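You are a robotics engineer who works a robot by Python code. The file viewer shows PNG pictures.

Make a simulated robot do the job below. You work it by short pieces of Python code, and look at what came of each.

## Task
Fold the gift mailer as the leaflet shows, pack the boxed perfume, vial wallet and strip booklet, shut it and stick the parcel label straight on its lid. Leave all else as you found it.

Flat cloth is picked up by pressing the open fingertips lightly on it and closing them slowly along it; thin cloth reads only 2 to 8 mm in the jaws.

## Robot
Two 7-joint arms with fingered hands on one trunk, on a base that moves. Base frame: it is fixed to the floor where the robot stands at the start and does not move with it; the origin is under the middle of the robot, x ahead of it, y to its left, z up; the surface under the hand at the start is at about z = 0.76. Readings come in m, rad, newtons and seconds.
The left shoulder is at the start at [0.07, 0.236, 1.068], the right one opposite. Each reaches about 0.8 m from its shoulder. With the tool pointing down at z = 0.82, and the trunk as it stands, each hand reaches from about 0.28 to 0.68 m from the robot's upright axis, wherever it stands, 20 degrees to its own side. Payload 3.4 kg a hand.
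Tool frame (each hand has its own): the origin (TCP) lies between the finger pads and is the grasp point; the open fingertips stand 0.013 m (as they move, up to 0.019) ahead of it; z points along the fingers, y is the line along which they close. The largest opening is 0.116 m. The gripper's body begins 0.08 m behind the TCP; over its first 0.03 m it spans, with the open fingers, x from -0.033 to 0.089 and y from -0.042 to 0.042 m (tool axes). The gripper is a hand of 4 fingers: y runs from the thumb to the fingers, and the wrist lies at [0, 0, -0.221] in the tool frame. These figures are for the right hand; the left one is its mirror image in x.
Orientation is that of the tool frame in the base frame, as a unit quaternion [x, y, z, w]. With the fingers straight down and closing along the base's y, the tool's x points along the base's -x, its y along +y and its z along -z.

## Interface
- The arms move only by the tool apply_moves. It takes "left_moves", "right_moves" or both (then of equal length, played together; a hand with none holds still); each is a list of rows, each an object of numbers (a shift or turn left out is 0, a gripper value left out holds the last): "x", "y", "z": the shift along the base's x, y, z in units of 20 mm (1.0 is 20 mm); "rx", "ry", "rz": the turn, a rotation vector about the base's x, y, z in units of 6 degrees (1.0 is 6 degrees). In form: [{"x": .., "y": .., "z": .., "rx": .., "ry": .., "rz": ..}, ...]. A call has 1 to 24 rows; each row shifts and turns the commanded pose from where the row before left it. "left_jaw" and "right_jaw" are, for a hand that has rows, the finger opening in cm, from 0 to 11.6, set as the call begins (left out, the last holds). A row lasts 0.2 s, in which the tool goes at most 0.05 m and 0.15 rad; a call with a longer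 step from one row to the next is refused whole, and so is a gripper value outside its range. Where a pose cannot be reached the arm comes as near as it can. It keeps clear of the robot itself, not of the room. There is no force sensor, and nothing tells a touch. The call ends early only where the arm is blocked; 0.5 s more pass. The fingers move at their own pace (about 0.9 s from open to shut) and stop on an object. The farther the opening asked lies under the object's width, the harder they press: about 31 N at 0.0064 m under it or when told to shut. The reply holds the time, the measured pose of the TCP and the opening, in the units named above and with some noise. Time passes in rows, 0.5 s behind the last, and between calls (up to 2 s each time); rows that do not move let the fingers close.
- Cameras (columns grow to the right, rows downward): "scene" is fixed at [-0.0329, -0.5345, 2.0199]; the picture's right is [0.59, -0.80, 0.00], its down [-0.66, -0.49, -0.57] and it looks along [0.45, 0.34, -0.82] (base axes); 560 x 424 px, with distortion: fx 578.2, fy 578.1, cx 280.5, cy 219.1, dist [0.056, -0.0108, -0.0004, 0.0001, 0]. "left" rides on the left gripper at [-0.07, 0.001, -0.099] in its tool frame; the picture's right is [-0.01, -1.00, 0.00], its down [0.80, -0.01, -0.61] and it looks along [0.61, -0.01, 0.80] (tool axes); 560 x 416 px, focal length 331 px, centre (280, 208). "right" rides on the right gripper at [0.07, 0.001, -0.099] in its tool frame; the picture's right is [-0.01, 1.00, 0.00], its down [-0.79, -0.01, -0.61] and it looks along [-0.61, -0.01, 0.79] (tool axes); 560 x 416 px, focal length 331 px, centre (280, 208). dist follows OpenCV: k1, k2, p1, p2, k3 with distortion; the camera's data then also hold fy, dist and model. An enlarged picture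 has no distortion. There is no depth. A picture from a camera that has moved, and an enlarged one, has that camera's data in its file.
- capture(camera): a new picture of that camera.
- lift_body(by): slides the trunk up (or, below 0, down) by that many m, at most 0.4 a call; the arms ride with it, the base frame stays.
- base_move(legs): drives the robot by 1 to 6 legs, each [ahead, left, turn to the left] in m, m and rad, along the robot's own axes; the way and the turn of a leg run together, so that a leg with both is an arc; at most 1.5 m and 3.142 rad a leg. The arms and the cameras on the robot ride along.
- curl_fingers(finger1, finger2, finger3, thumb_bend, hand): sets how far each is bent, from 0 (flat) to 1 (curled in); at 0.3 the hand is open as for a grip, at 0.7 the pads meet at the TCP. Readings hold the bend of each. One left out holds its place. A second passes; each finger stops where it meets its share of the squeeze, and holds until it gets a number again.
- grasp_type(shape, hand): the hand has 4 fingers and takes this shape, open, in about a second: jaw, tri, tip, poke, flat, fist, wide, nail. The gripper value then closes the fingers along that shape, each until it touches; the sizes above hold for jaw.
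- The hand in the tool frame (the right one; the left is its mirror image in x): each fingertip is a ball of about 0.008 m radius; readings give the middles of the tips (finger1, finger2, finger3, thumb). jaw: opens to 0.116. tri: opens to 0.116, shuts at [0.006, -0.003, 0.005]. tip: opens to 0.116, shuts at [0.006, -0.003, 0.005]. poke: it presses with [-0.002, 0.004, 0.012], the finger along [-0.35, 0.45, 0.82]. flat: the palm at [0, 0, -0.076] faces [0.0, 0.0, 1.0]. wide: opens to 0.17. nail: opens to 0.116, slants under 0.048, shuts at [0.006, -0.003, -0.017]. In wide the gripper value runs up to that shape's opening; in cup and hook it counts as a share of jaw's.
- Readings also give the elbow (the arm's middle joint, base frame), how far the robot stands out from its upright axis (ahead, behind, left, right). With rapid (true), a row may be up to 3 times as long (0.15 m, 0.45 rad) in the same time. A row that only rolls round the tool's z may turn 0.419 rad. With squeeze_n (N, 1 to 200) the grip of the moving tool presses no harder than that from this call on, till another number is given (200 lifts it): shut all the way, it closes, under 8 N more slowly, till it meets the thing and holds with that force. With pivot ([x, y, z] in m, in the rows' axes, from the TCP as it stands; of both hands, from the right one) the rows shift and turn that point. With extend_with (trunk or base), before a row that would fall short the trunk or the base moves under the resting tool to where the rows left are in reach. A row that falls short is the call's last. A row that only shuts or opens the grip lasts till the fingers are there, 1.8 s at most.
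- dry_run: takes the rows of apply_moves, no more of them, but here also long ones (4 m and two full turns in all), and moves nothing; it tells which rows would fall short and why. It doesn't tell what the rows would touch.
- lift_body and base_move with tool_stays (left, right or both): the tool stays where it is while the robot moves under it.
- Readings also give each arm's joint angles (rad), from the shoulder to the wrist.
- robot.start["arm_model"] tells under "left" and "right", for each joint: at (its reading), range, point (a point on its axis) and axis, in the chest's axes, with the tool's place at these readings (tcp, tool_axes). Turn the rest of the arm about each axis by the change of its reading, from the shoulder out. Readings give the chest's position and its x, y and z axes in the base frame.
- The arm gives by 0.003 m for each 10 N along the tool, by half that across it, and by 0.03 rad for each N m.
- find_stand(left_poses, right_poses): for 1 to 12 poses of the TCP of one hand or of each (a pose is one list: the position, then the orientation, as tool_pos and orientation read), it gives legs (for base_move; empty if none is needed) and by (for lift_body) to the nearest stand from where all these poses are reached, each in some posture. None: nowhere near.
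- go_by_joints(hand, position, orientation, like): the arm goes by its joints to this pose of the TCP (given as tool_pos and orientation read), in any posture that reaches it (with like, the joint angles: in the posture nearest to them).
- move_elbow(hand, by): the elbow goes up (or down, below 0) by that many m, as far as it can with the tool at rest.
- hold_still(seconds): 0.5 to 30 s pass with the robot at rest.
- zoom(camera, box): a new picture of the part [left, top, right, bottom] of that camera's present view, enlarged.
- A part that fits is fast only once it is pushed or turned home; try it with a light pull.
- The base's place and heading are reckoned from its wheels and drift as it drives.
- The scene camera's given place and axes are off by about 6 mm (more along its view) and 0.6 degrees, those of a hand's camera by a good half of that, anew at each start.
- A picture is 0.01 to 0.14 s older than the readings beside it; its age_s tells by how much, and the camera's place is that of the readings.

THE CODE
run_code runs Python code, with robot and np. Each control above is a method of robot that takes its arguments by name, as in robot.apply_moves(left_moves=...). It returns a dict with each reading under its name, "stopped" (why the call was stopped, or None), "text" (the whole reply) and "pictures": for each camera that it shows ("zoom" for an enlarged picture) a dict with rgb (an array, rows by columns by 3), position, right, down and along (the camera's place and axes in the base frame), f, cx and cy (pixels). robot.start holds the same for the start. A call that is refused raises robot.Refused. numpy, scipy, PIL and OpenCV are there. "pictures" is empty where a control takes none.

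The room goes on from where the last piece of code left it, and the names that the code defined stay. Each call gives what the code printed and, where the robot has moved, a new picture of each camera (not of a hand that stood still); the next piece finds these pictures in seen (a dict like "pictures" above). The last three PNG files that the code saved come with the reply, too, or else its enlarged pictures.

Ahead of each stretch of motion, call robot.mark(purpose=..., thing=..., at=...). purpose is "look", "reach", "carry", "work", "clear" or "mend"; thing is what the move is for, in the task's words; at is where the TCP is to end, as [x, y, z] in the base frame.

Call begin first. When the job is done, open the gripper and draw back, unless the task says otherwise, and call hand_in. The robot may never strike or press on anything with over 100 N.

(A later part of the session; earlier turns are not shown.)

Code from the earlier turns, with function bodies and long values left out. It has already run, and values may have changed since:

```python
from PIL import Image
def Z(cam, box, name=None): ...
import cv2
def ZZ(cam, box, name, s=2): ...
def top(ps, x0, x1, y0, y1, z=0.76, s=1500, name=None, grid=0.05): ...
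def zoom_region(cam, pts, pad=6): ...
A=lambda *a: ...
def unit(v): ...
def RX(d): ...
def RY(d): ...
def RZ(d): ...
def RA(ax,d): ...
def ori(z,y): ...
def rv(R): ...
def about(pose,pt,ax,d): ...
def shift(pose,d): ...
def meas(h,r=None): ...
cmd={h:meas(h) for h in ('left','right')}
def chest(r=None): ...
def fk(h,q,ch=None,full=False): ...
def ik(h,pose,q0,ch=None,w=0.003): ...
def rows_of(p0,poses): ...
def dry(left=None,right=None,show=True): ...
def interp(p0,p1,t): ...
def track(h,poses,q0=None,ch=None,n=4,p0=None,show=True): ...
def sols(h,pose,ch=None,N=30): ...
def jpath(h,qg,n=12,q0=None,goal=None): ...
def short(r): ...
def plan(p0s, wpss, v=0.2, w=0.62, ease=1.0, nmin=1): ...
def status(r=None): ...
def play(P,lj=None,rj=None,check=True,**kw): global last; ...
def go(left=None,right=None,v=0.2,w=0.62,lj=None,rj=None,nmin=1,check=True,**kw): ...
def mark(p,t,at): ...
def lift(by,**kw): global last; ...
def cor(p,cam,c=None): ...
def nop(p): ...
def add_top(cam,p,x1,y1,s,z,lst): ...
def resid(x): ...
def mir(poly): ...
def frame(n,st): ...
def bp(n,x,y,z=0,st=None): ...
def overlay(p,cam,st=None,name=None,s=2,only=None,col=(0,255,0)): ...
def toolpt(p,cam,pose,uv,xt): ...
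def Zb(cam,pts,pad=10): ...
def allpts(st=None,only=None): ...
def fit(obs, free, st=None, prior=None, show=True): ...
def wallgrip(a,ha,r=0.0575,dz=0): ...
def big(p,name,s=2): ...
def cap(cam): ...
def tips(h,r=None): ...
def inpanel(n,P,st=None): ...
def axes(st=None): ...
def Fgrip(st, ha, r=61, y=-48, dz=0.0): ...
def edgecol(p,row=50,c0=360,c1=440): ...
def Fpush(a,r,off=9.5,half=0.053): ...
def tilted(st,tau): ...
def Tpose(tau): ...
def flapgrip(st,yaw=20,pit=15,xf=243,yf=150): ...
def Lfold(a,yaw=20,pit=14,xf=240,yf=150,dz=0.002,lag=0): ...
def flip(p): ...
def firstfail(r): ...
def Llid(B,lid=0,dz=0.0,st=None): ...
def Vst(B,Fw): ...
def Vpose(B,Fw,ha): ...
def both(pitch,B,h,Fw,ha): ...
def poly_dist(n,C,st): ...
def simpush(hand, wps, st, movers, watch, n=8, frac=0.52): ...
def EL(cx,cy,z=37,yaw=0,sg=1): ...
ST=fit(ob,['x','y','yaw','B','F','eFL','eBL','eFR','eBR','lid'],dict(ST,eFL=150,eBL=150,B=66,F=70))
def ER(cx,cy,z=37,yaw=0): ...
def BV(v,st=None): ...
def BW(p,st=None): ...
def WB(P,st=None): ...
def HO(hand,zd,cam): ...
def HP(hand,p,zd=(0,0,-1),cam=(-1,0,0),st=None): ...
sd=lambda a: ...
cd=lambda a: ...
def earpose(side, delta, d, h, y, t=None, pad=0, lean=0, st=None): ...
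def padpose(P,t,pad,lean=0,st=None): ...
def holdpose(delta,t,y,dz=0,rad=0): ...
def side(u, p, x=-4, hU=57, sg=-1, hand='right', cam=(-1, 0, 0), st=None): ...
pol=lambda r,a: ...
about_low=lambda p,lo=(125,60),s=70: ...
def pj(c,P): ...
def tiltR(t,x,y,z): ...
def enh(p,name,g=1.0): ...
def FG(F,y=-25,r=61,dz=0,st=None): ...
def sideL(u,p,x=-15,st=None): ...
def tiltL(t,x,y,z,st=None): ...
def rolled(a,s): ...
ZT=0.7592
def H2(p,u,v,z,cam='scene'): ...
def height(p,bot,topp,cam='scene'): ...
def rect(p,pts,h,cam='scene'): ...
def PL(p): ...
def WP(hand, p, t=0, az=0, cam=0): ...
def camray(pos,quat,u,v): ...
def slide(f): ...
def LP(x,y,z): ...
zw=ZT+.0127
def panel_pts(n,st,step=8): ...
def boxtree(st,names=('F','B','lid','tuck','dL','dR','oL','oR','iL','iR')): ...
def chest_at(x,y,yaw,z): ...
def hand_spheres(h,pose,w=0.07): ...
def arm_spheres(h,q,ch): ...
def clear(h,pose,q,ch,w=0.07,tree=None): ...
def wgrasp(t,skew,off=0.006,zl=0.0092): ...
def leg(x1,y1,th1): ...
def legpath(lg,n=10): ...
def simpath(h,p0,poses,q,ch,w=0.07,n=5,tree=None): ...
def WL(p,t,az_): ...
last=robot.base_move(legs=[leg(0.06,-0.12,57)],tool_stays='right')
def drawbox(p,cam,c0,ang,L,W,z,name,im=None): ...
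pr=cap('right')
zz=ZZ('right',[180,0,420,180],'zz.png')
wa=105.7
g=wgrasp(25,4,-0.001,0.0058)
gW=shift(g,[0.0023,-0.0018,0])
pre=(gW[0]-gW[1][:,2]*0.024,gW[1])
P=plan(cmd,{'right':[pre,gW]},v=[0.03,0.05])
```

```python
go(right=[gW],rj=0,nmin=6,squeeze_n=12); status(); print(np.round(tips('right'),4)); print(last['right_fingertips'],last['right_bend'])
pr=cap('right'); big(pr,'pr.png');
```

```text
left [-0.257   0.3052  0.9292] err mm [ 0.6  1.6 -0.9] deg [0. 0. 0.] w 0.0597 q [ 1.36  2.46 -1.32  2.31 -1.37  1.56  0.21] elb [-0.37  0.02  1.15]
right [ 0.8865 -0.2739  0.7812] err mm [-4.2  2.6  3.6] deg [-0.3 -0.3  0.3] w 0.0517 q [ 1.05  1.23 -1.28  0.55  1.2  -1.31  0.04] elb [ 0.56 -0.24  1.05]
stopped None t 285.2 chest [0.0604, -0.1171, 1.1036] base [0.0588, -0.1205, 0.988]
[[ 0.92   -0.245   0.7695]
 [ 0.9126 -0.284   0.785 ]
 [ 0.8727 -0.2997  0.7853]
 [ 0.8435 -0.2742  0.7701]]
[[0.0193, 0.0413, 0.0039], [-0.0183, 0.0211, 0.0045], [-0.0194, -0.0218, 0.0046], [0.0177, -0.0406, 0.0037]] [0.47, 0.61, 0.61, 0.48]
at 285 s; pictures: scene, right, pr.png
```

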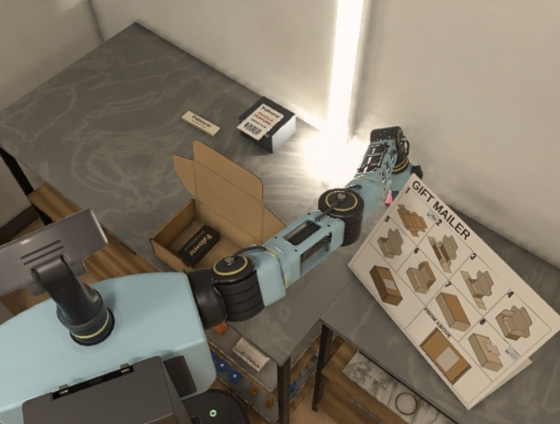

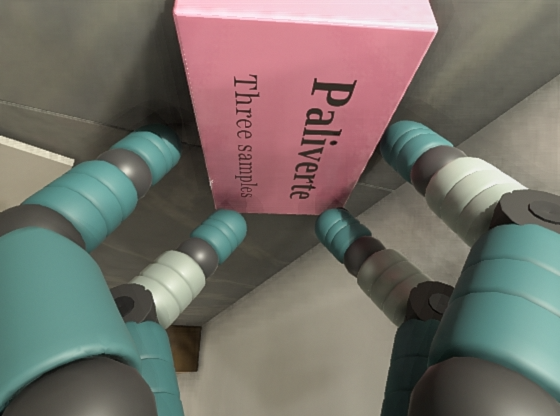

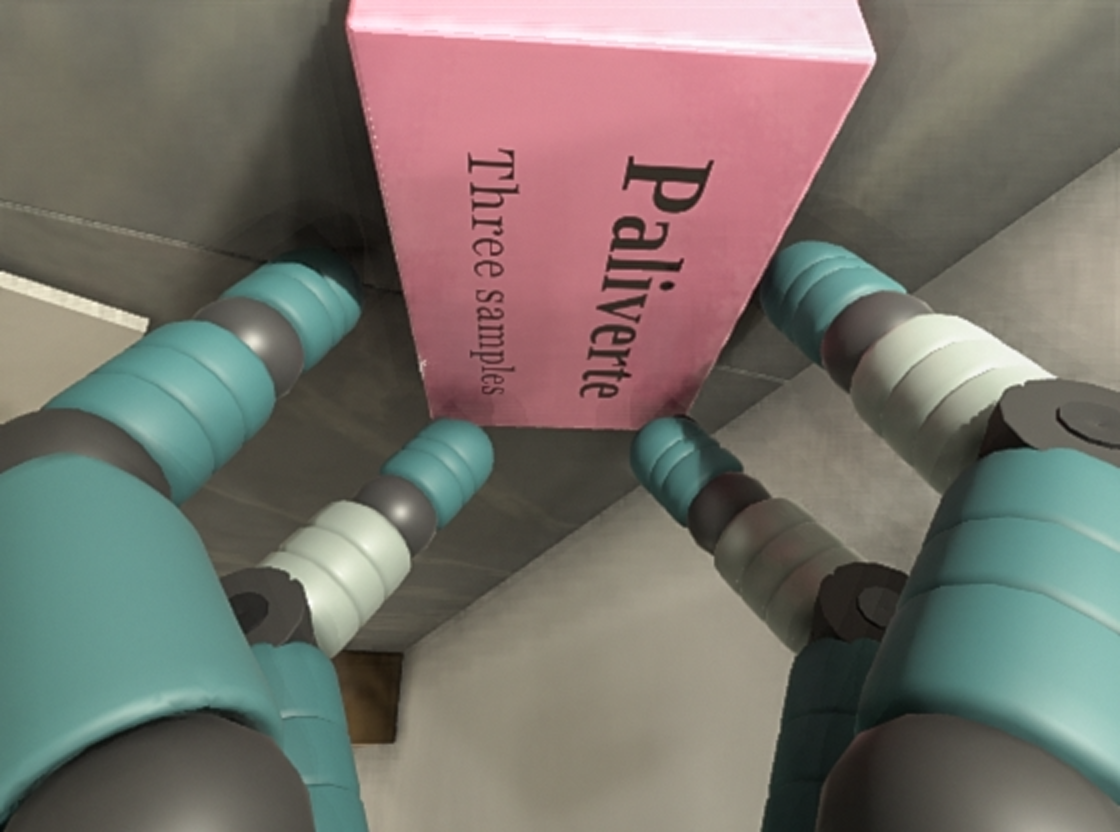

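```python
gW2=shift(gW,[0.002,-0.0003,0.0016])
P={'right':[gW2]*7}
play(P,rj=0,squeeze_n=20); status(); print(np.round(tips('right'),4)); print(last['right_fingertips'],last['right_bend'])
pr=cap('right'); big(pr,'pr.png');
```

```text
left [-0.2567  0.3048  0.9296] err mm [ 0.9  1.2 -0.5] deg [0. 0. 0.] w 0.0597 q [ 1.36  2.46 -1.31  2.31 -1.37  1.56  0.21] elb [-0.37  0.02  1.15]
right [ 0.8894 -0.2752  0.7812] err mm [-3.3  1.6  2. ] deg [-0.3 -0.3  0.2] w 0.0322 q [ 1.06  1.21 -1.27  0.51  1.19 -1.31  0.02] elb [ 0.56 -0.23  1.05]
stopped None t 287.0 chest [0.0608, -0.1172, 1.1035] base [0.0587, -0.1205, 0.988]
[[ 0.9123 -0.25    0.7692]
 [ 0.8987 -0.2927  0.7847]
 [ 0.8905 -0.2952  0.7848]
 [ 0.8517 -0.2719  0.7701]]
[[0.0195, 0.0301, 0.0041], [-0.0192, 0.0028, 0.0053], [-0.0189, -0.0058, 0.005], [0.0191, -0.0344, 0.0031]] [0.55, 0.72, 0.71, 0.5]
at 287 s; pictures: scene, right, pr.png
```

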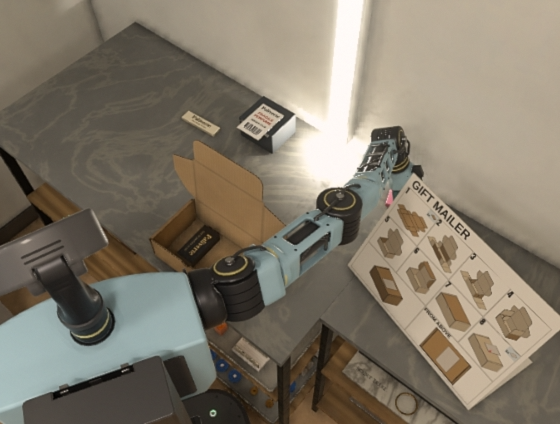

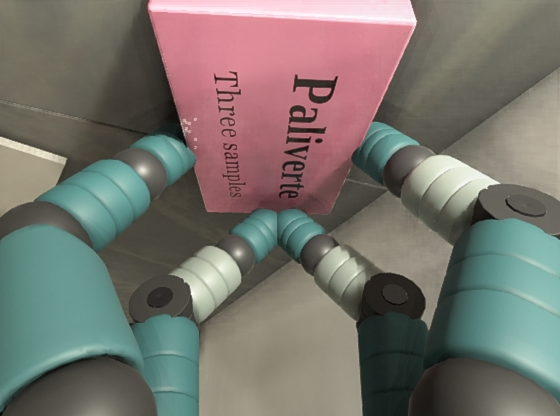

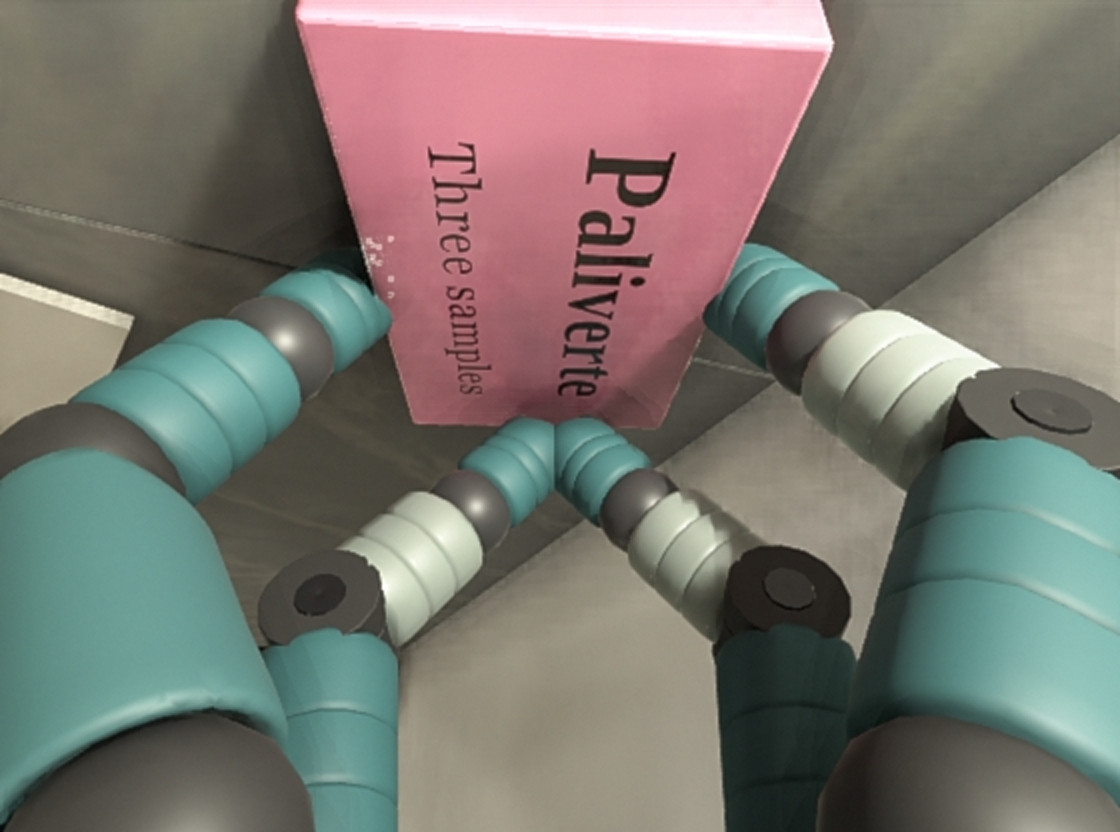

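```python
mark('carry','vial wallet',BW([10,-60,20]))
up=(gW2[0]+np.array([-0.006,0.012,0.022]),gW2[1])
go(right=[shift(gW2,[0,0,0.008]),up],v=[0.025,0.05]); status(); print(last['right_fingertips'],last['right_bend'])
pr=cap('right'); big(pr,'pr.png');
```

```text
left [-0.2564  0.3038  0.9309] err mm [1.2 0.2 0.8] deg [0.  0.1 0. ] w 0.0597 q [ 1.36  2.46 -1.31  2.31 -1.37  1.56  0.21] elb [-0.37  0.02  1.15]
right [ 0.8851 -0.2625  0.8012] err mm [-1.6  2.3  0. ] deg [-0.4 -0.4  0.1] w 0.0316 q [ 1.08  1.3  -1.27  0.69  1.17 -1.38  0.11] elb [ 0.56 -0.25  1.06]
stopped None t 288.4 chest [0.0617, -0.1184, 1.1017] base [0.0588, -0.1205, 0.988]
[[0.0188, 0.0309, 0.0041], [-0.0192, 0.0028, 0.0053], [-0.019, -0.0073, 0.0052], [0.019, -0.0337, 0.0038]] [0.54, 0.72, 0.7, 0.52]
at 288 s; pictures: scene, right, pr.png
```

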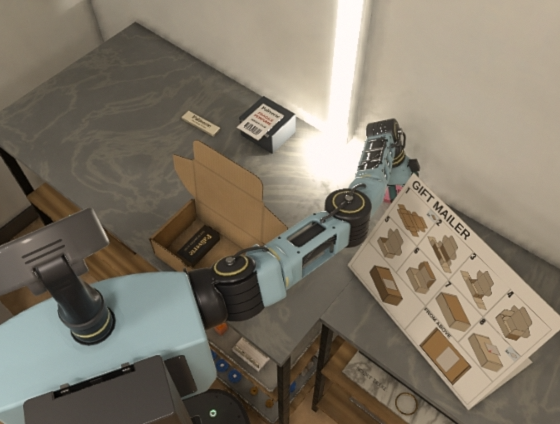

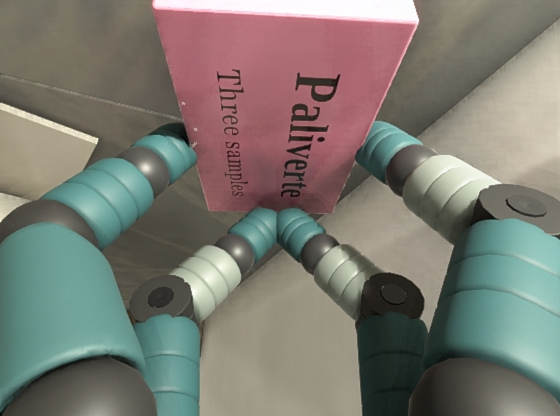

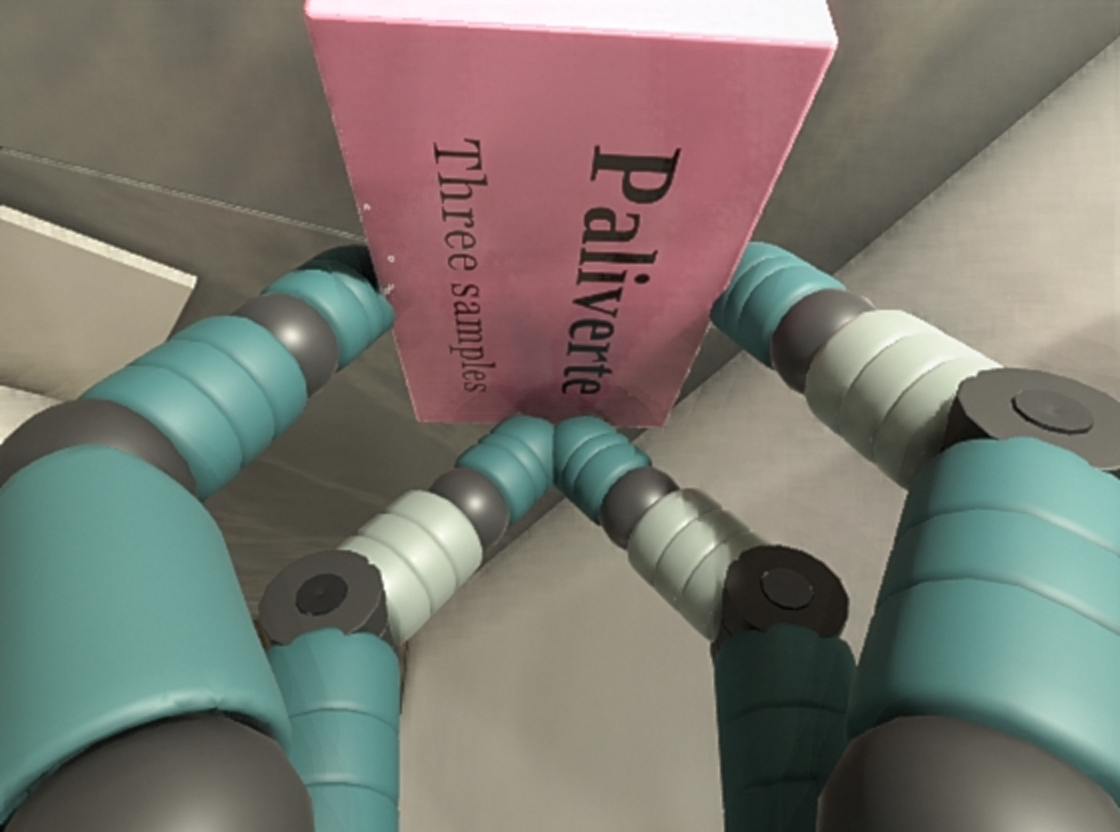

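```python
az0=wa+4
back=[WL([0.85,-0.19,0.84],25,az0),WL([0.70,-0.185,0.86],25,az0),WL([0.625,-0.25,0.885],25,az0),WL([0.59,-0.31,0.89],25,az0)]
# add the wallet to the clearance model
_hs=hand_spheres
def hand_spheres(h,pose,w=0.07):
    C,r=_hs(h,pose,w)
    if h in HELD:
        H=HELD[h]; C=np.vstack([C,pose[0]+H[:,:3]@pose[1].T]); r=np.r_[r,H[:,3]]
    return C,r
u=np.array([cd(25),0,-sd(25)]); lowp=np.array([0.019,0,0.005])
HELD={'right':np.array([np.r_[lowp+a*u+np.array([0,b,0]),0.008] for a in(-0.04,0,0.04) for b in(-0.023,0.023)])}
q=simpath('right',cmd['right'],back,np.array(last['right_joint angles']),chest(),0.05)
SB=(0.06,0.10,-28); lg=leg(*SB)
for b in legpath(lg,8):
    ch=chest_at(b[0],b[1],b[2],1.10); q,e,er=ik('right',back[-1],q,ch); print(np.round(b,3),'err %.3f'%e,np.round(q,2),{k:round(float(v),3) for k,v in clear('right',back[-1],q,ch,0.05).items()})
chB=ch
toBox=[WL([0.47,-0.25,0.90],25,100),WL([0.44,-0.12,0.90],25,92),WL(BW([5,-58,120]),25,90),WL(BW([5,-58,24]),25,90)]
q=simpath('right',back[-1],toBox,q,chB,0.05)
```

```text
[ 0.85 -0.19  0.84] err 0.000 [ 1.17  1.33 -1.24  1.01  1.11 -1.6   0.32] {'leaf': 0.035, 'box': 0.104, 'wall': 0.043, 'table': 0.029} [ 0.56 -0.26  1.07]
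[ 0.7   -0.185  0.86 ] err 0.000 [ 1.11  1.75 -1.3   1.88  1.29 -1.7   0.8 ] {'leaf': 0.034, 'box': 0.076, 'wall': 0.102, 'table': 0.064} [ 0.52 -0.36  1.12]
[ 0.625 -0.25   0.885] err 0.000 [ 1.15  2.13 -1.35  2.26  1.35 -1.64  0.82] {'leaf': 0.014, 'box': 0.042, 'wall': 0.237, 'table': 0.085} [ 0.44 -0.42  1.16]
[ 0.59 -0.31  0.89] err 0.000 [ 1.17  2.42 -1.43  2.4   1.33 -1.54  0.69] {'leaf': 0.029, 'box': 0.04, 'wall': 0.304, 'table': 0.106} [ 0.37 -0.45  1.18]
[ 0.041 -0.096 46.032] err 0.000 [ 1.16  2.07 -1.31  2.25  1.31 -1.64  0.68] {'leaf': 0.039, 'box': 0.063, 'wall': 0.332, 'table': 0.11}
[ 0.027 -0.069 35.456] err 0.000 [ 1.17  1.75 -1.24  2.09  1.24 -1.74  0.62] {'leaf': 0.039, 'box': 0.063, 'wall': 0.332, 'table': 0.11}
[ 0.019 -0.04  24.88 ] err 0.000 [ 1.23  1.44 -1.23  1.92  1.15 -1.81  0.51] {'leaf': 0.039, 'box': 0.063, 'wall': 0.332, 'table': 0.11}
[ 0.017 -0.01  14.304] err 0.000 [ 1.29  1.15 -1.26  1.73  1.07 -1.83  0.4 ] {'leaf': 0.039, 'box': 0.063, 'wall': 0.332, 'table': 0.11}
[0.02  0.02  3.728] err 0.000 [ 1.35  0.88 -1.3   1.53  1.01 -1.8   0.27] {'leaf': 0.039, 'box': 0.063, 'wall': 0.332, 'table': 0.11}
[ 0.028  0.049 -6.848] err 0.000 [ 1.4   0.61 -1.34  1.31  0.97 -1.74  0.15] {'leaf': 0.039, 'box': 0.063, 'wall': 0.332, 'table': 0.11}
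[  0.042   0.076 -17.424] err 0.000 [ 1.44  0.35 -1.37  1.06  0.95 -1.66  0.01] {'leaf': 0.039, 'box': 0.063, 'wall': 0.332, 'table': 0.11}
[  0.06   0.1  -28.  ] err 0.000 [ 1.47  0.06 -1.39  0.77  0.95 -1.56 -0.14] {'leaf': 0.039, 'box': 0.063, 'wall': 0.332, 'table': 0.11}
[ 0.47 -0.25  0.9 ] err 0.000 [ 1.38  0.37 -1.35  1.59  1.   -1.93  0.41] {'leaf': 0.063, 'box': 0.037, 'wall': 0.356, 'table': 0.112} [ 0.2  -0.33  1.06]
[ 0.44 -0.12  0.9 ] err 0.000 [ 1.48  0.1  -1.48  1.6   1.22 -2.01  0.9 ] {'leaf': 0.174, 'box': 0.02, 'wall': 0.456, 'table': 0.12} [ 0.25 -0.27  1.08]
[ 0.447 -0.012  0.88 ] err 0.000 [ 1.45 -0.26 -1.52  1.31  1.22 -2.    1.03] {'leaf': 0.235, 'box': 0.021, 'wall': 0.472, 'table': 0.101} [ 0.28 -0.17  1.07]
[ 0.447 -0.012  0.784] err 0.000 [ 1.3  -0.28 -1.69  1.22  1.12 -1.83  1.03] {'leaf': 0.256, 'box': 0.012, 'wall': 0.472, 'table': 0.005} [ 0.27 -0.16  1.03]
at 288 s; pictures: none, as the robot has not moved
```

```python
back=[WL([0.85,-0.185,0.835],25,az0),WL([0.70,-0.17,0.875],23,az0),WL([0.615,-0.21,0.905],20,az0-3),WL([0.585,-0.29,0.905],18,az0-5)]
q=simpath('right',cmd['right'],back,np.array(last['right_joint angles']),chest(),0.05)
for b in legpath(lg,4):
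    ch=chest_at(b[0],b[1],b[2],1.10); q,e,er=ik('right',back[-1],q,ch); print(np.round(b,3),'err %.3f'%e,np.round(q,2),{k:round(float(v),3) for k,v in clear('right',back[-1],q,ch,0.05).items()})
P=plan(cmd,{'right':back},v=[0.12,0.18,0.16,0.12])
print(robot.dry_run(right_moves=rows_of(cmd['right'],P['right']))['text'][:300])
```

```text
[ 0.85  -0.185  0.835] err 0.000 [ 1.16  1.32 -1.25  0.99  1.11 -1.59  0.33] {'leaf': 0.036, 'box': 0.103, 'wall': 0.043, 'table': 0.028} [ 0.56 -0.26  1.07]
[ 0.7   -0.17   0.875] err 0.000 [ 1.14  1.72 -1.26  1.87  1.32 -1.74  0.8 ] {'leaf': 0.052, 'box': 0.078, 'wall': 0.102, 'table': 0.063} [ 0.52 -0.35  1.12]
[ 0.615 -0.21   0.905] err 0.000 [ 1.21  2.05 -1.27  2.25  1.47 -1.73  0.91] {'leaf': 0.048, 'box': 0.037, 'wall': 0.238, 'table': 0.1} [ 0.46 -0.41  1.14]
[ 0.585 -0.29   0.905] err 0.000 [ 1.27  2.42 -1.38  2.36  1.48 -1.61  0.71] {'leaf': 0.056, 'box': 0.034, 'wall': 0.311, 'table': 0.122} [ 0.37 -0.45  1.16]
[ 0.027 -0.069 35.456] err 0.000 [ 1.3   1.73 -1.27  2.05  1.38 -1.78  0.67] {'leaf': 0.056, 'box': 0.056, 'wall': 0.335, 'table': 0.122}
[ 0.017 -0.01  14.304] err 0.000 [ 1.41  1.13 -1.32  1.68  1.23 -1.83  0.48] {'leaf': 0.056, 'box': 0.056, 'wall': 0.335, 'table': 0.122}
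[ 0.028  0.049 -6.848] err 0.000 [ 1.49  0.59 -1.39  1.25  1.16 -1.75  0.22] {'leaf': 0.056, 'box': 0.056, 'wall': 0.335, 'table': 0.122}
[  0.06   0.1  -28.  ] err 0.000 [ 1.55 -0.01 -1.43  0.64  1.13 -1.6  -0.12] {'leaf': 0.056, 'box': 0.056, 'wall': 0.335, 'table': 0.122}
every row is in reach
right fingertips at the last pose, as now bent (base frame): [[0.608, -0.265, 0.896], [0.59, -0.307, 0.907], [0.581, -0.31, 0.907], [0.545, -0.281, 0.895]]
at 288 s; pictures: scene
```

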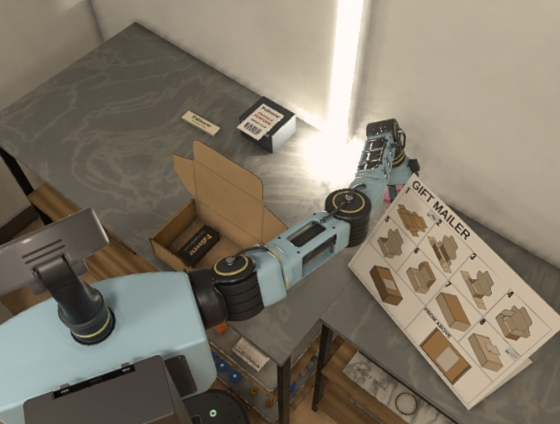

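```python
play(P); status(); print(last['right_fingertips'])
```

```text
left [-0.2582  0.3049  0.9293] err mm [-0.6  1.3 -0.8] deg [0. 0. 0.] w 0.0597 q [ 1.36  2.46 -1.31  2.31 -1.37  1.56  0.21] elb [-0.37  0.02  1.15]
right [ 0.5831 -0.2893  0.906 ] err mm [-1.9  0.7  1. ] deg [ 0.2 -0.4  0. ] w 0.0311 q [ 1.33  2.43 -1.41  2.38  1.45 -1.64  0.7 ] elb [ 0.36 -0.45  1.15]
stopped None t 292.8 chest [0.0609, -0.1185, 1.1028] base [0.0587, -0.1205, 0.988]
[[0.0188, 0.0309, 0.0041], [-0.0198, 0.0038, 0.0064], [-0.019, -0.0073, 0.0052], [0.019, -0.0337, 0.0038]]
at 293 s; pictures: scene, right
```

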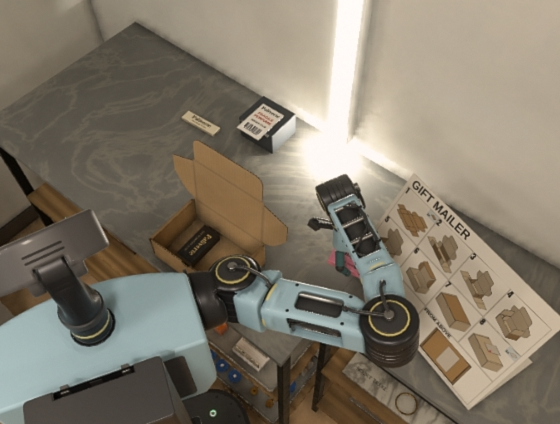

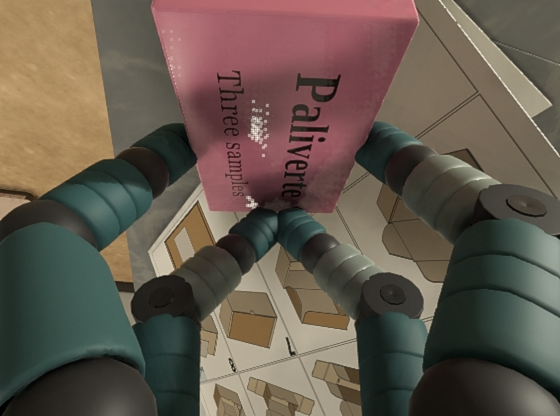

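```python
last=robot.base_move(legs=[leg(0.06,0.10,-28)],tool_stays='right')
print(last['text'][:60]); cmd['left']=meas('left'); status(); print(last['right_fingertips'])
zb=ZZ('scene',[160,85,260,160],'zb.png')
```

```text
clock: 305.4
left_tool_pos: [0.4491, 0.4661, 0.929]
left_ori
left [0.4491 0.4661 0.929 ] err mm [0. 0. 0.] deg [0. 0. 0.] w 0.0597 q [ 1.37  2.46 -1.3   2.31 -1.36  1.57  0.21] elb [0.15 0.54 1.14]
right [ 0.5894 -0.2808  0.9052] err mm [4.4 9.2 0.2] deg [ 0.  -0.3  0.8] w 0.0311 q [ 1.51  0.06 -1.34  0.76  1.04 -1.66 -0.08] elb [ 0.27 -0.25  1.09]
stopped None t 305.4 chest [0.0642, 0.1032, 1.0985] base [0.0556, 0.1043, -0.478]
[[0.0188, 0.0309, 0.0041], [-0.0198, 0.0038, 0.0064], [-0.019, -0.0073, 0.0052], [0.019, -0.0337, 0.0038]]
at 305 s; pictures: scene, right, left, zb.png
```

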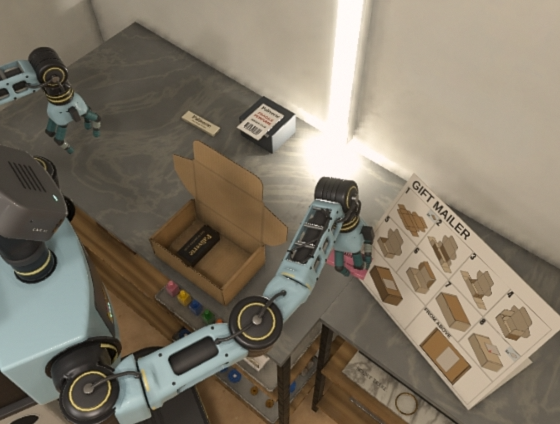

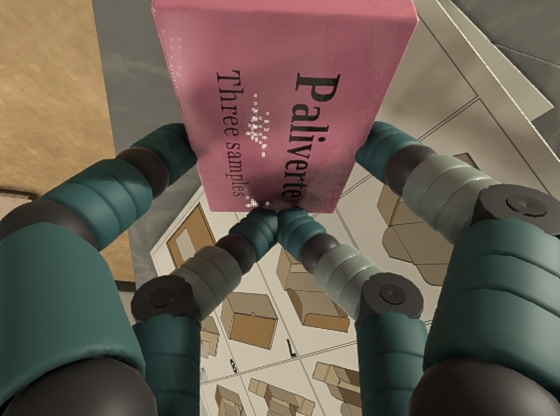

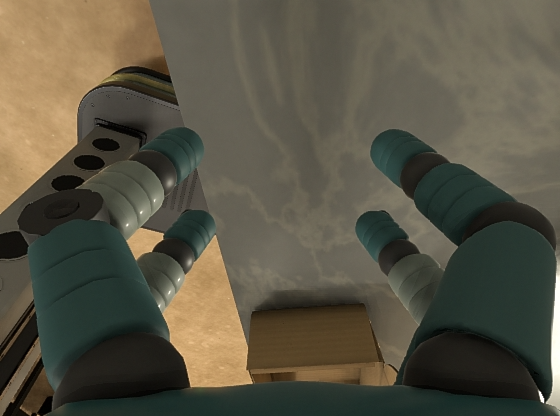

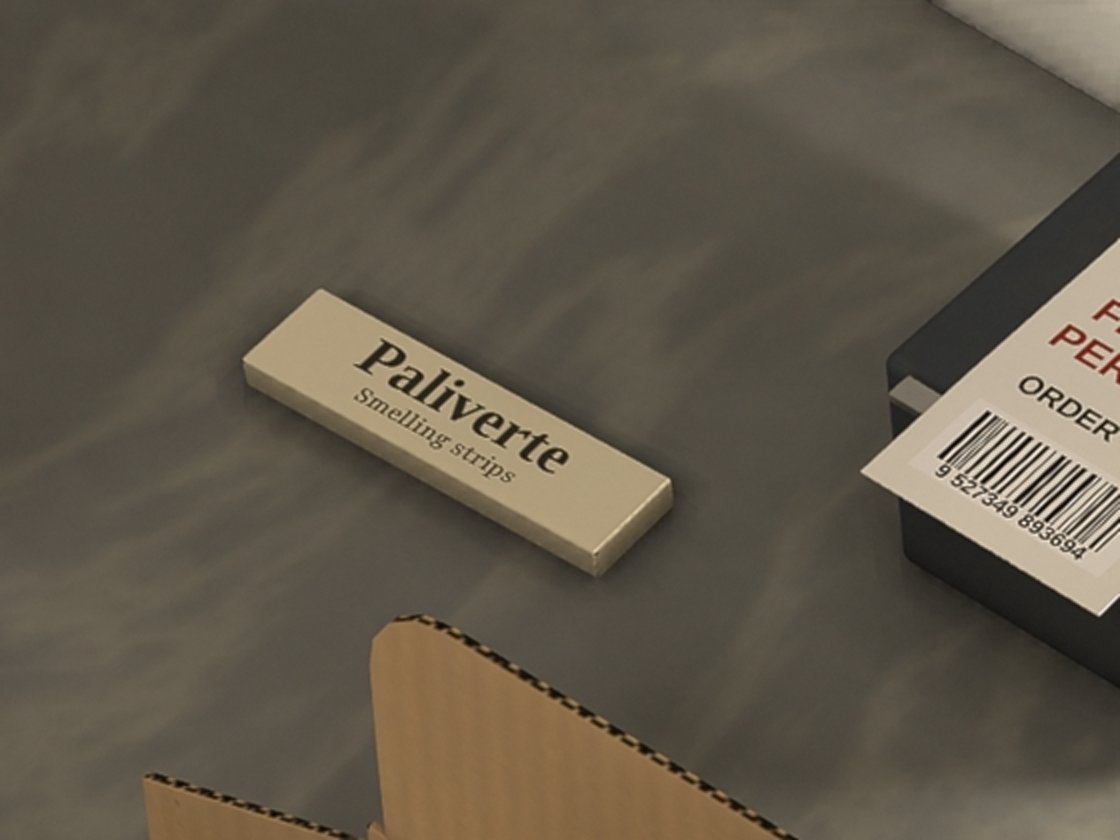

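```python
cmd['right']=meas('right')
Q=np.array([H2(zb,u,v,ZT+.0085) for u,v in ((320,289),(671,478),(596,555),(243,360))]); print(Q.round(4), 'bottom',H2(zb,598,577,ZT).round(4),H2(zb,245,381,ZT).round(4))
BK=Q.mean(0); d=(Q[0]+Q[3]-Q[1]-Q[2])/2; ba=np.degrees(np.arctan2(d[1],d[0])); print(BK,ba,np.linalg.norm(d),np.linalg.norm(Q[0]-Q[3]))
def tipov(z,h,name,s=2):
    im=cv2.resize(z['rgb'],None,fx=s,fy=s,interpolation=cv2.INTER_CUBIC).copy(); c=cor(z,'scene')
    for T in tips(h):
        r=0.008*z['f']*s/((np.array(T)-c['position'])@c['along']); cv2.circle(im,tuple(np.round(pj(c,T)*8).astype(int)),int(r*8),(0,255,0),1,cv2.LINE_AA,3)
    Image.fromarray(im).save(name)
z4=Z('scene',[30,100,120,168]); tipov(z4,'left','z4.png')
z5=Z('scene',[305,222,395,290]); tipov(z5,'right','z5.png')
zl=Z('left',[220,280,400,414]); overlay(zl,'left',ST,'zl.png',only=['base','oL','sL','F','B']);
```

```text
[[0.7915 0.4267 0.7677]
 [0.7952 0.3077 0.7677]
 [0.763  0.3058 0.7677]
 [0.7598 0.4256 0.7677]] bottom [0.7629 0.3061 0.7592] [0.7599 0.4265 0.7592]
[0.7774 0.3664 0.7677] 91.64624806636645 0.11945675404818056 0.03165534148640193
at 305 s; pictures: z4.png, z5.png, zl.png
```

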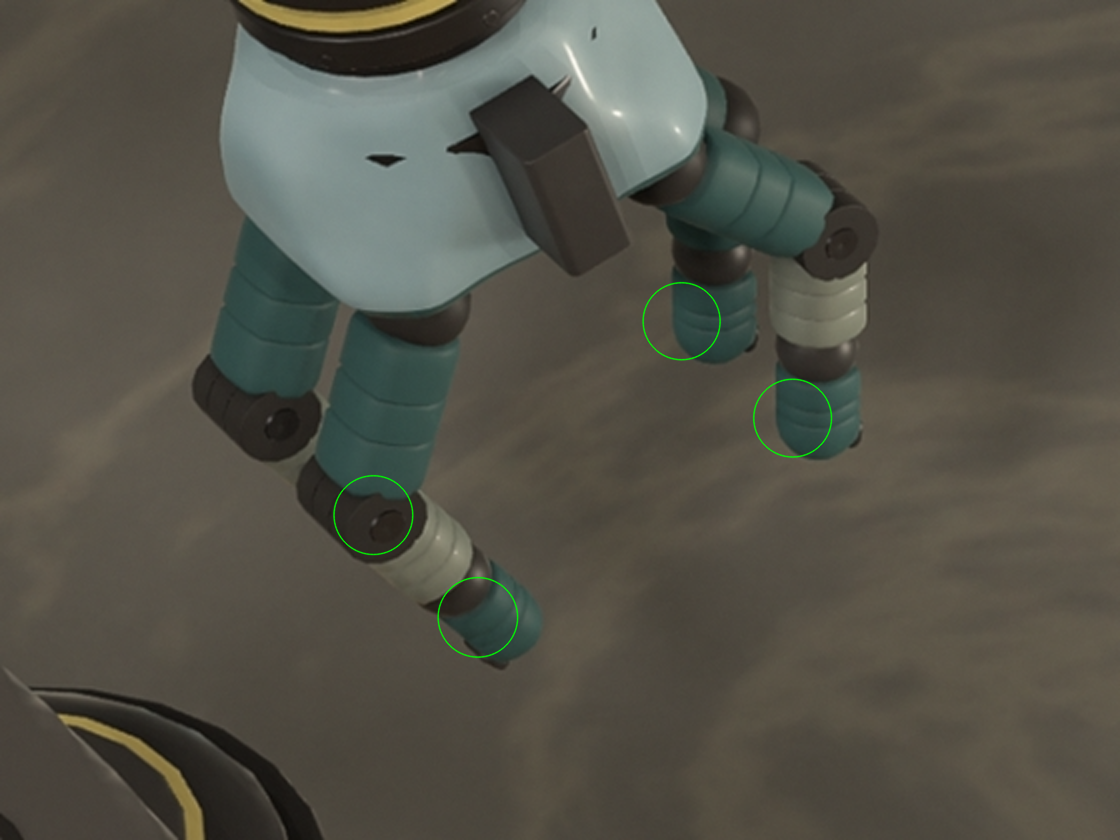

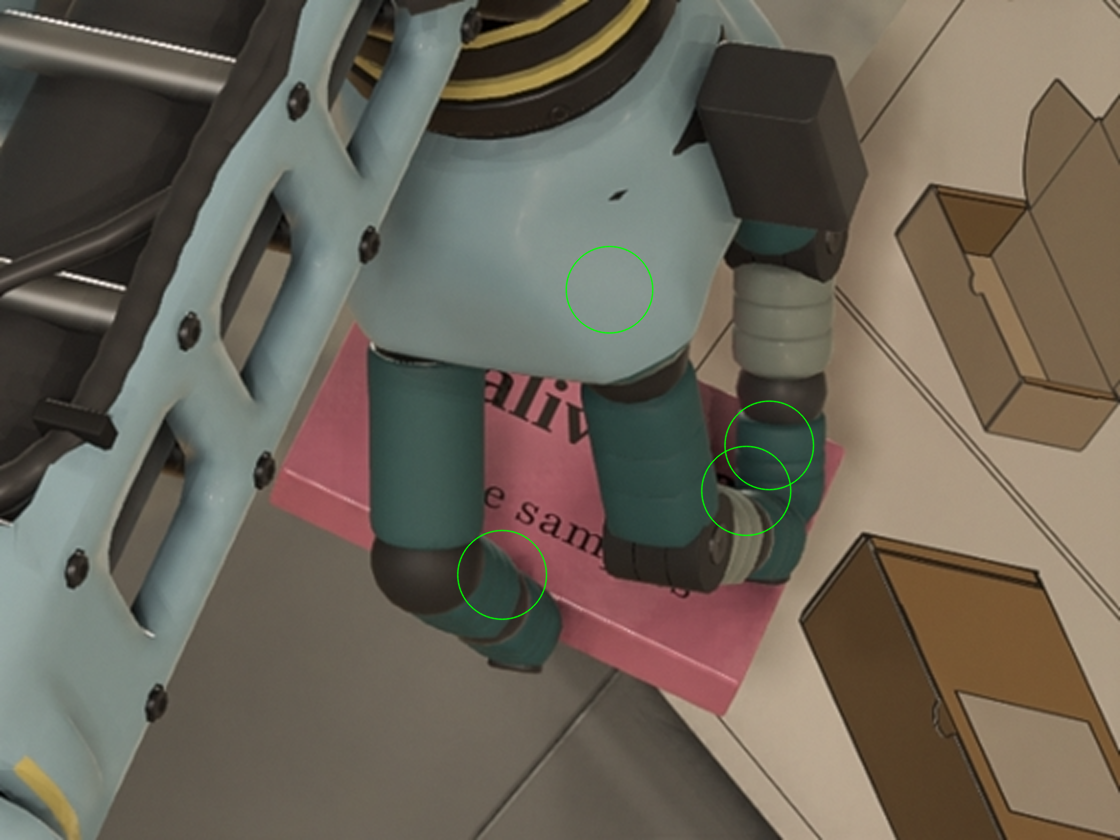

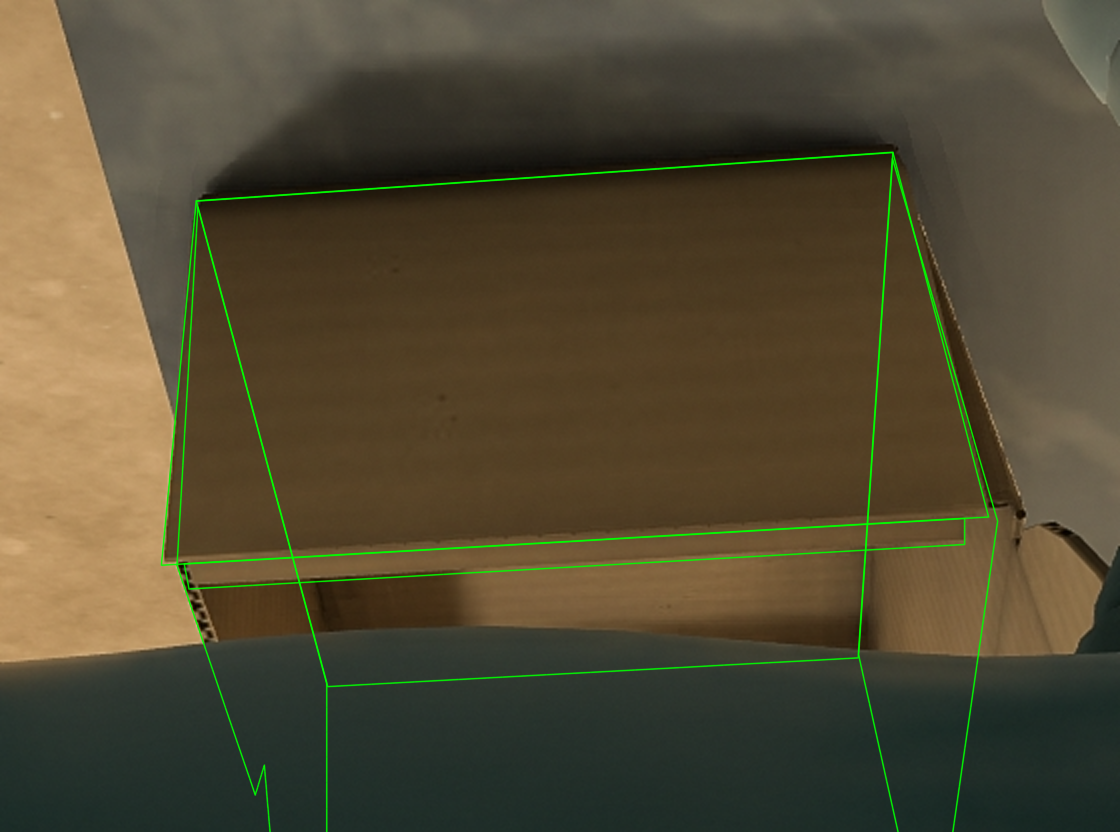

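```python
ODO=[0.0025,0.0038,0.75]; OC=np.array([0.445,0.046,0])
def S2O(P): return RZ(ODO[2])@(np.asarray(P,float)-OC)+OC+np.array([ODO[0],ODO[1],0])
_cor=cor
def cor(p,cam,c=None):
    q=_cor(p,cam,c)
    if cam=='scene':
        q['position']=S2O(q['position'])
        for k in ('right','down','along'): q[k]=RZ(ODO[2])@q[k]
    return q
STS=dict(ST)
c_=S2O([ST['x'],ST['y'],0]); ST.update(x=c_[0],y=c_[1],yaw=ST['yaw']+ODO[2],B=85.5,lid=-1.5,F=90); BOX=boxtree(ST)
BKo=S2O(BK); bao=ba+ODO[2]; print(ST['x'],ST['y'],ST['yaw'],BKo,bao)
mark('reach','strip booklet',BKo)
last=robot.grasp_type(shape='nail',hand='left')
print(last['left_fingertips'],last['left_bend'],last['left_width'])
z4=Z('scene',[30,100,120,168]); tipov(z4,'left','z4.png')
```

```text
0.445420186706743 0.05019514599142695 -0.11216812350579153 [0.7757 0.3746 0.7677] 92.39624806636645
[[-0.0193, 0.0647, 0.0047], [0.019, 0.0649, 0.0045], [0.0193, -0.0656, 0.0051], [-0.0179, -0.0648, 0.0046]] [0.31, 0.31, 0.31, 0.31] 0.1145
at 306 s; pictures: scene, left, z4.png
```

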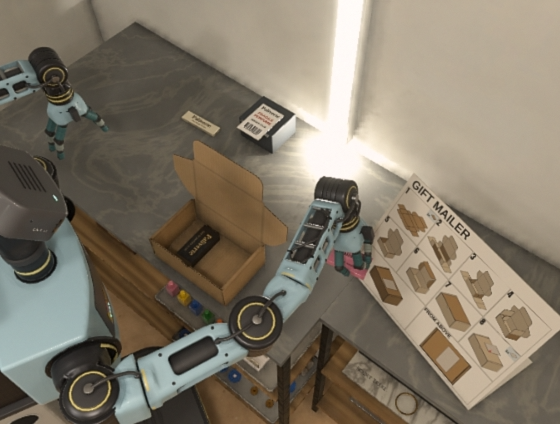

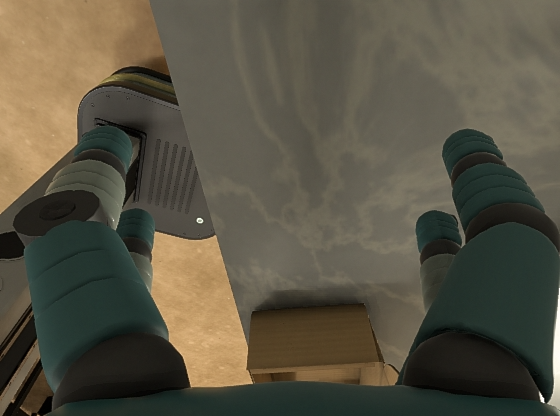

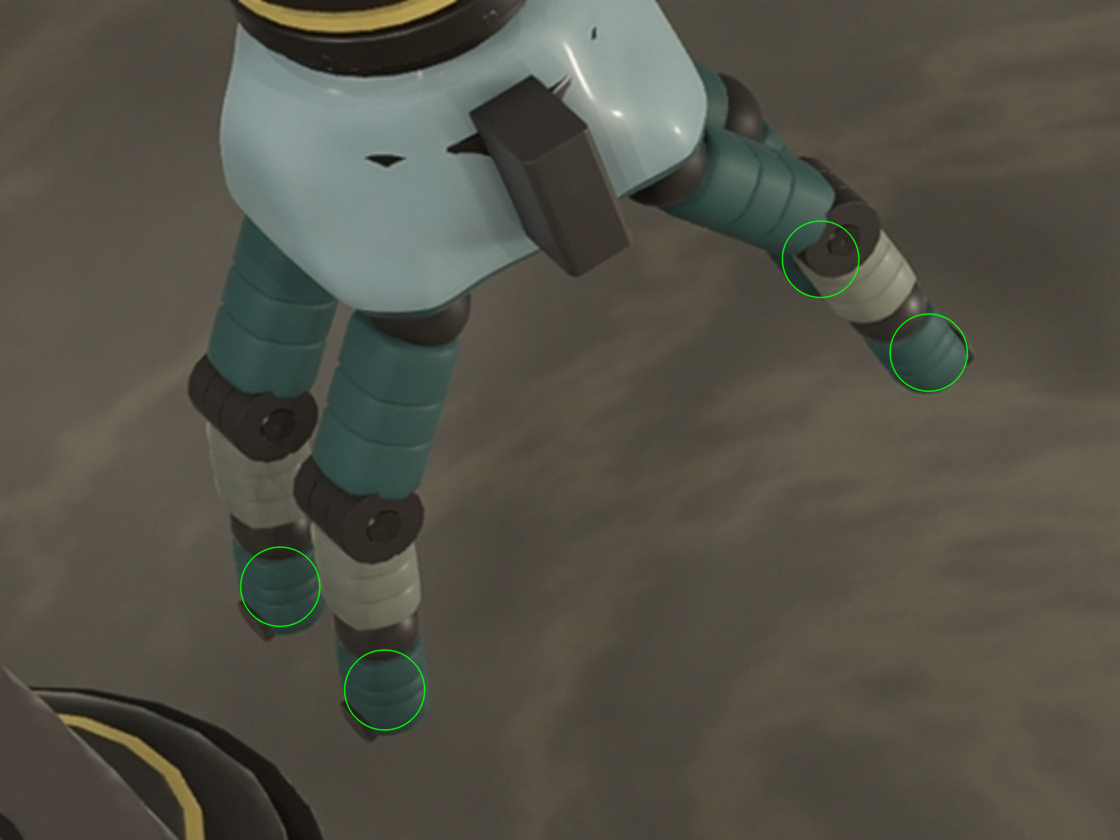

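```python
by=ST['yaw']
# wallet axis relative to the hand
pr=cap('right'); 
Rw=[WL([0.485,-0.245,0.905],16,99),WL([0.445,-0.13,0.90],15,93),WL(BW([2,-52,122]),16,91+by)]
Lw=[WP('left',[0.56,0.44,0.90],0,0,86),WP('left',[0.68,0.40,0.86],0,0,90),WP('left',[BKo[0]-0.003,BKo[1]-0.006,0.815],0,0,bao)]
qR=simpath('right',cmd['right'],Rw+[WL(BW([2,-58,24]),24,91+by)],np.array(last['right_joint angles']),chest(),0.075)
qL=simpath('left',cmd['left'],Lw+[shift(Lw[-1],[0,0,-0.055])],np.array(last['left_joint angles']),chest(),0.1)
P=plan(cmd,{'left':Lw,'right':Rw},v=[0.18,0.18,0.15])
print(robot.dry_run(right_moves=rows_of(cmd['right'],P['right']+[WL(BW([2,-58,24]),24,91+by)]),left_moves=rows_of(cmd['left'],P['left']+[shift(Lw[-1],[0,0,-0.055])]))['text'][:700])
```

```text
[ 0.485 -0.245  0.905] err 0.000 [ 1.39  0.39 -1.28  1.49  1.12 -1.89  0.36] {'leaf': 0.069, 'box': 0.036, 'wall': 0.345, 'table': 0.121} [ 0.21 -0.33  1.06]
[ 0.445 -0.13   0.9  ] err 0.000 [ 1.35  0.22 -1.29  1.66  1.18 -2.01  0.8 ] {'leaf': 0.157, 'box': 0.018, 'wall': 0.436, 'table': 0.116} [ 0.24 -0.29  1.05]
[ 0.447 -0.002  0.882] err 0.000 [ 1.35 -0.17 -1.38  1.43  1.17 -2.    1.02] {'leaf': 0.223, 'box': 0.021, 'wall': 0.466, 'table': 0.099} [ 0.28 -0.19  1.05]
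[ 0.447 -0.008  0.784] err 0.000 [ 1.23 -0.23 -1.61  1.29  1.03 -1.88  1.02] {'leaf': 0.252, 'box': 0.01, 'wall': 0.466, 'table': 0.004} [ 0.27 -0.17  1.01]
[0.56 0.44 0.9 ] err 0.000 [ 1.27  2.   -1.29  1.98 -1.46  1.53  0.4 ] {'leaf': 0.664, 'box': 0.171, 'wall': 0.346, 'table': 0.128} [0.28 0.55 1.13]
[0.68 0.4  0.86] err 0.000 [ 1.25  1.51 -1.28  1.48 -1.59  1.54  0.44] {'leaf': 0.616, 'box': 0.163, 'wall': 0.227, 'table': 0.088} [0.39 0.5  1.09]
[0.773 0.369 0.815] err 0.000 [ 1.3   1.05 -1.31  0.82 -1.69  1.5   0.27] {'leaf': 0.584, 'box': 0.157, 'wall': 0.134, 'table': 0.043} [0.47 0.41 1.06]
[0.773 0.369 0.76 ] err 0.000 [ 1.2   0.98 -1.32  0.71 -1.66  1.38  0.23] {'leaf': 0.578, 'box': 0.135, 'wall': 0.134, 'table': -0.012} [0.48 0.4  1.04]
every row is in reach
left fingertips at the last pose, as now bent (base frame): [[0.707, 0.383, 0.755], [0.709, 0.345, 0.755], [0.838, 0.351, 0.755], [0.837, 0.388, 0.755]]
right fingertips at the last pose, as now bent (base frame): [[0.476, 0.008, 0.773], [0.45, -0.028, 0.786], [0.439, -0.028, 0.787], [0.411, 0.007, 0.773]]
at 306 s; pictures: scene
```

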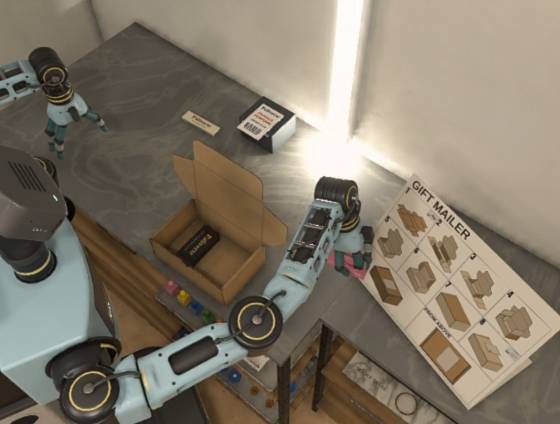

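```python
Rw=[WL([0.475,-0.245,0.905],15,99),WL([0.436,-0.13,0.90],14,93),WL(BW([1,-52,120]),15,91+by)]
mark('carry','vial wallet',BW([2,-58,24]))
go(left=Lw,right=Rw,v=[0.18,0.18,0.15],lj=4.2); status()
print(last['left_fingertips'],last['left_bend'],last['left_width'],last['right_fingertips'])
pr=cap('right'); overlay(pr,'right',ST,'pr.png',only=['base','F','B','sL','iL','iR','sR','lid'])
pl=cap('left'); drawbox(pl,'left',BKo,bao,0.1195,0.0317,ZT+.0085,'pl.png')
z1=ZZ('scene',[140,190,290,303],'z1.png')
```

```text
left [0.7723 0.3676 0.8146] err mm [-0.4 -1.  -0.4] deg [ 0.1  0.2 -0.1] w 0.0419 q [ 1.25  1.06 -1.24  0.86 -1.72  1.51  0.29] elb [0.47 0.41 1.06]
right [ 0.4457 -0.0038  0.8781] err mm [-0.6 -2.  -2.4] deg [ 0.  -0.   0.3] w 0.0307 q [ 1.59 -0.12 -1.61  1.48  1.47 -1.76  1.09] elb [ 0.28 -0.2   1.1 ]
stopped None t 310.0 chest [0.0651, 0.1039, 1.0992] base [0.0555, 0.1043, -0.478]
[[-0.0191, 0.0269, -0.0152], [0.0179, 0.027, -0.0153], [0.0191, -0.0269, -0.0144], [-0.0188, -0.0275, -0.0149]] [0.6, 0.59, 0.6, 0.48] 0.0419 [[0.0188, 0.0309, 0.0041], [-0.0198, 0.0038, 0.0064], [-0.0188, -0.0068, 0.0057], [0.0195, -0.034, 0.0042]]
at 310 s; pictures: scene, right, left, pr.png, pl.png, z1.png
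```

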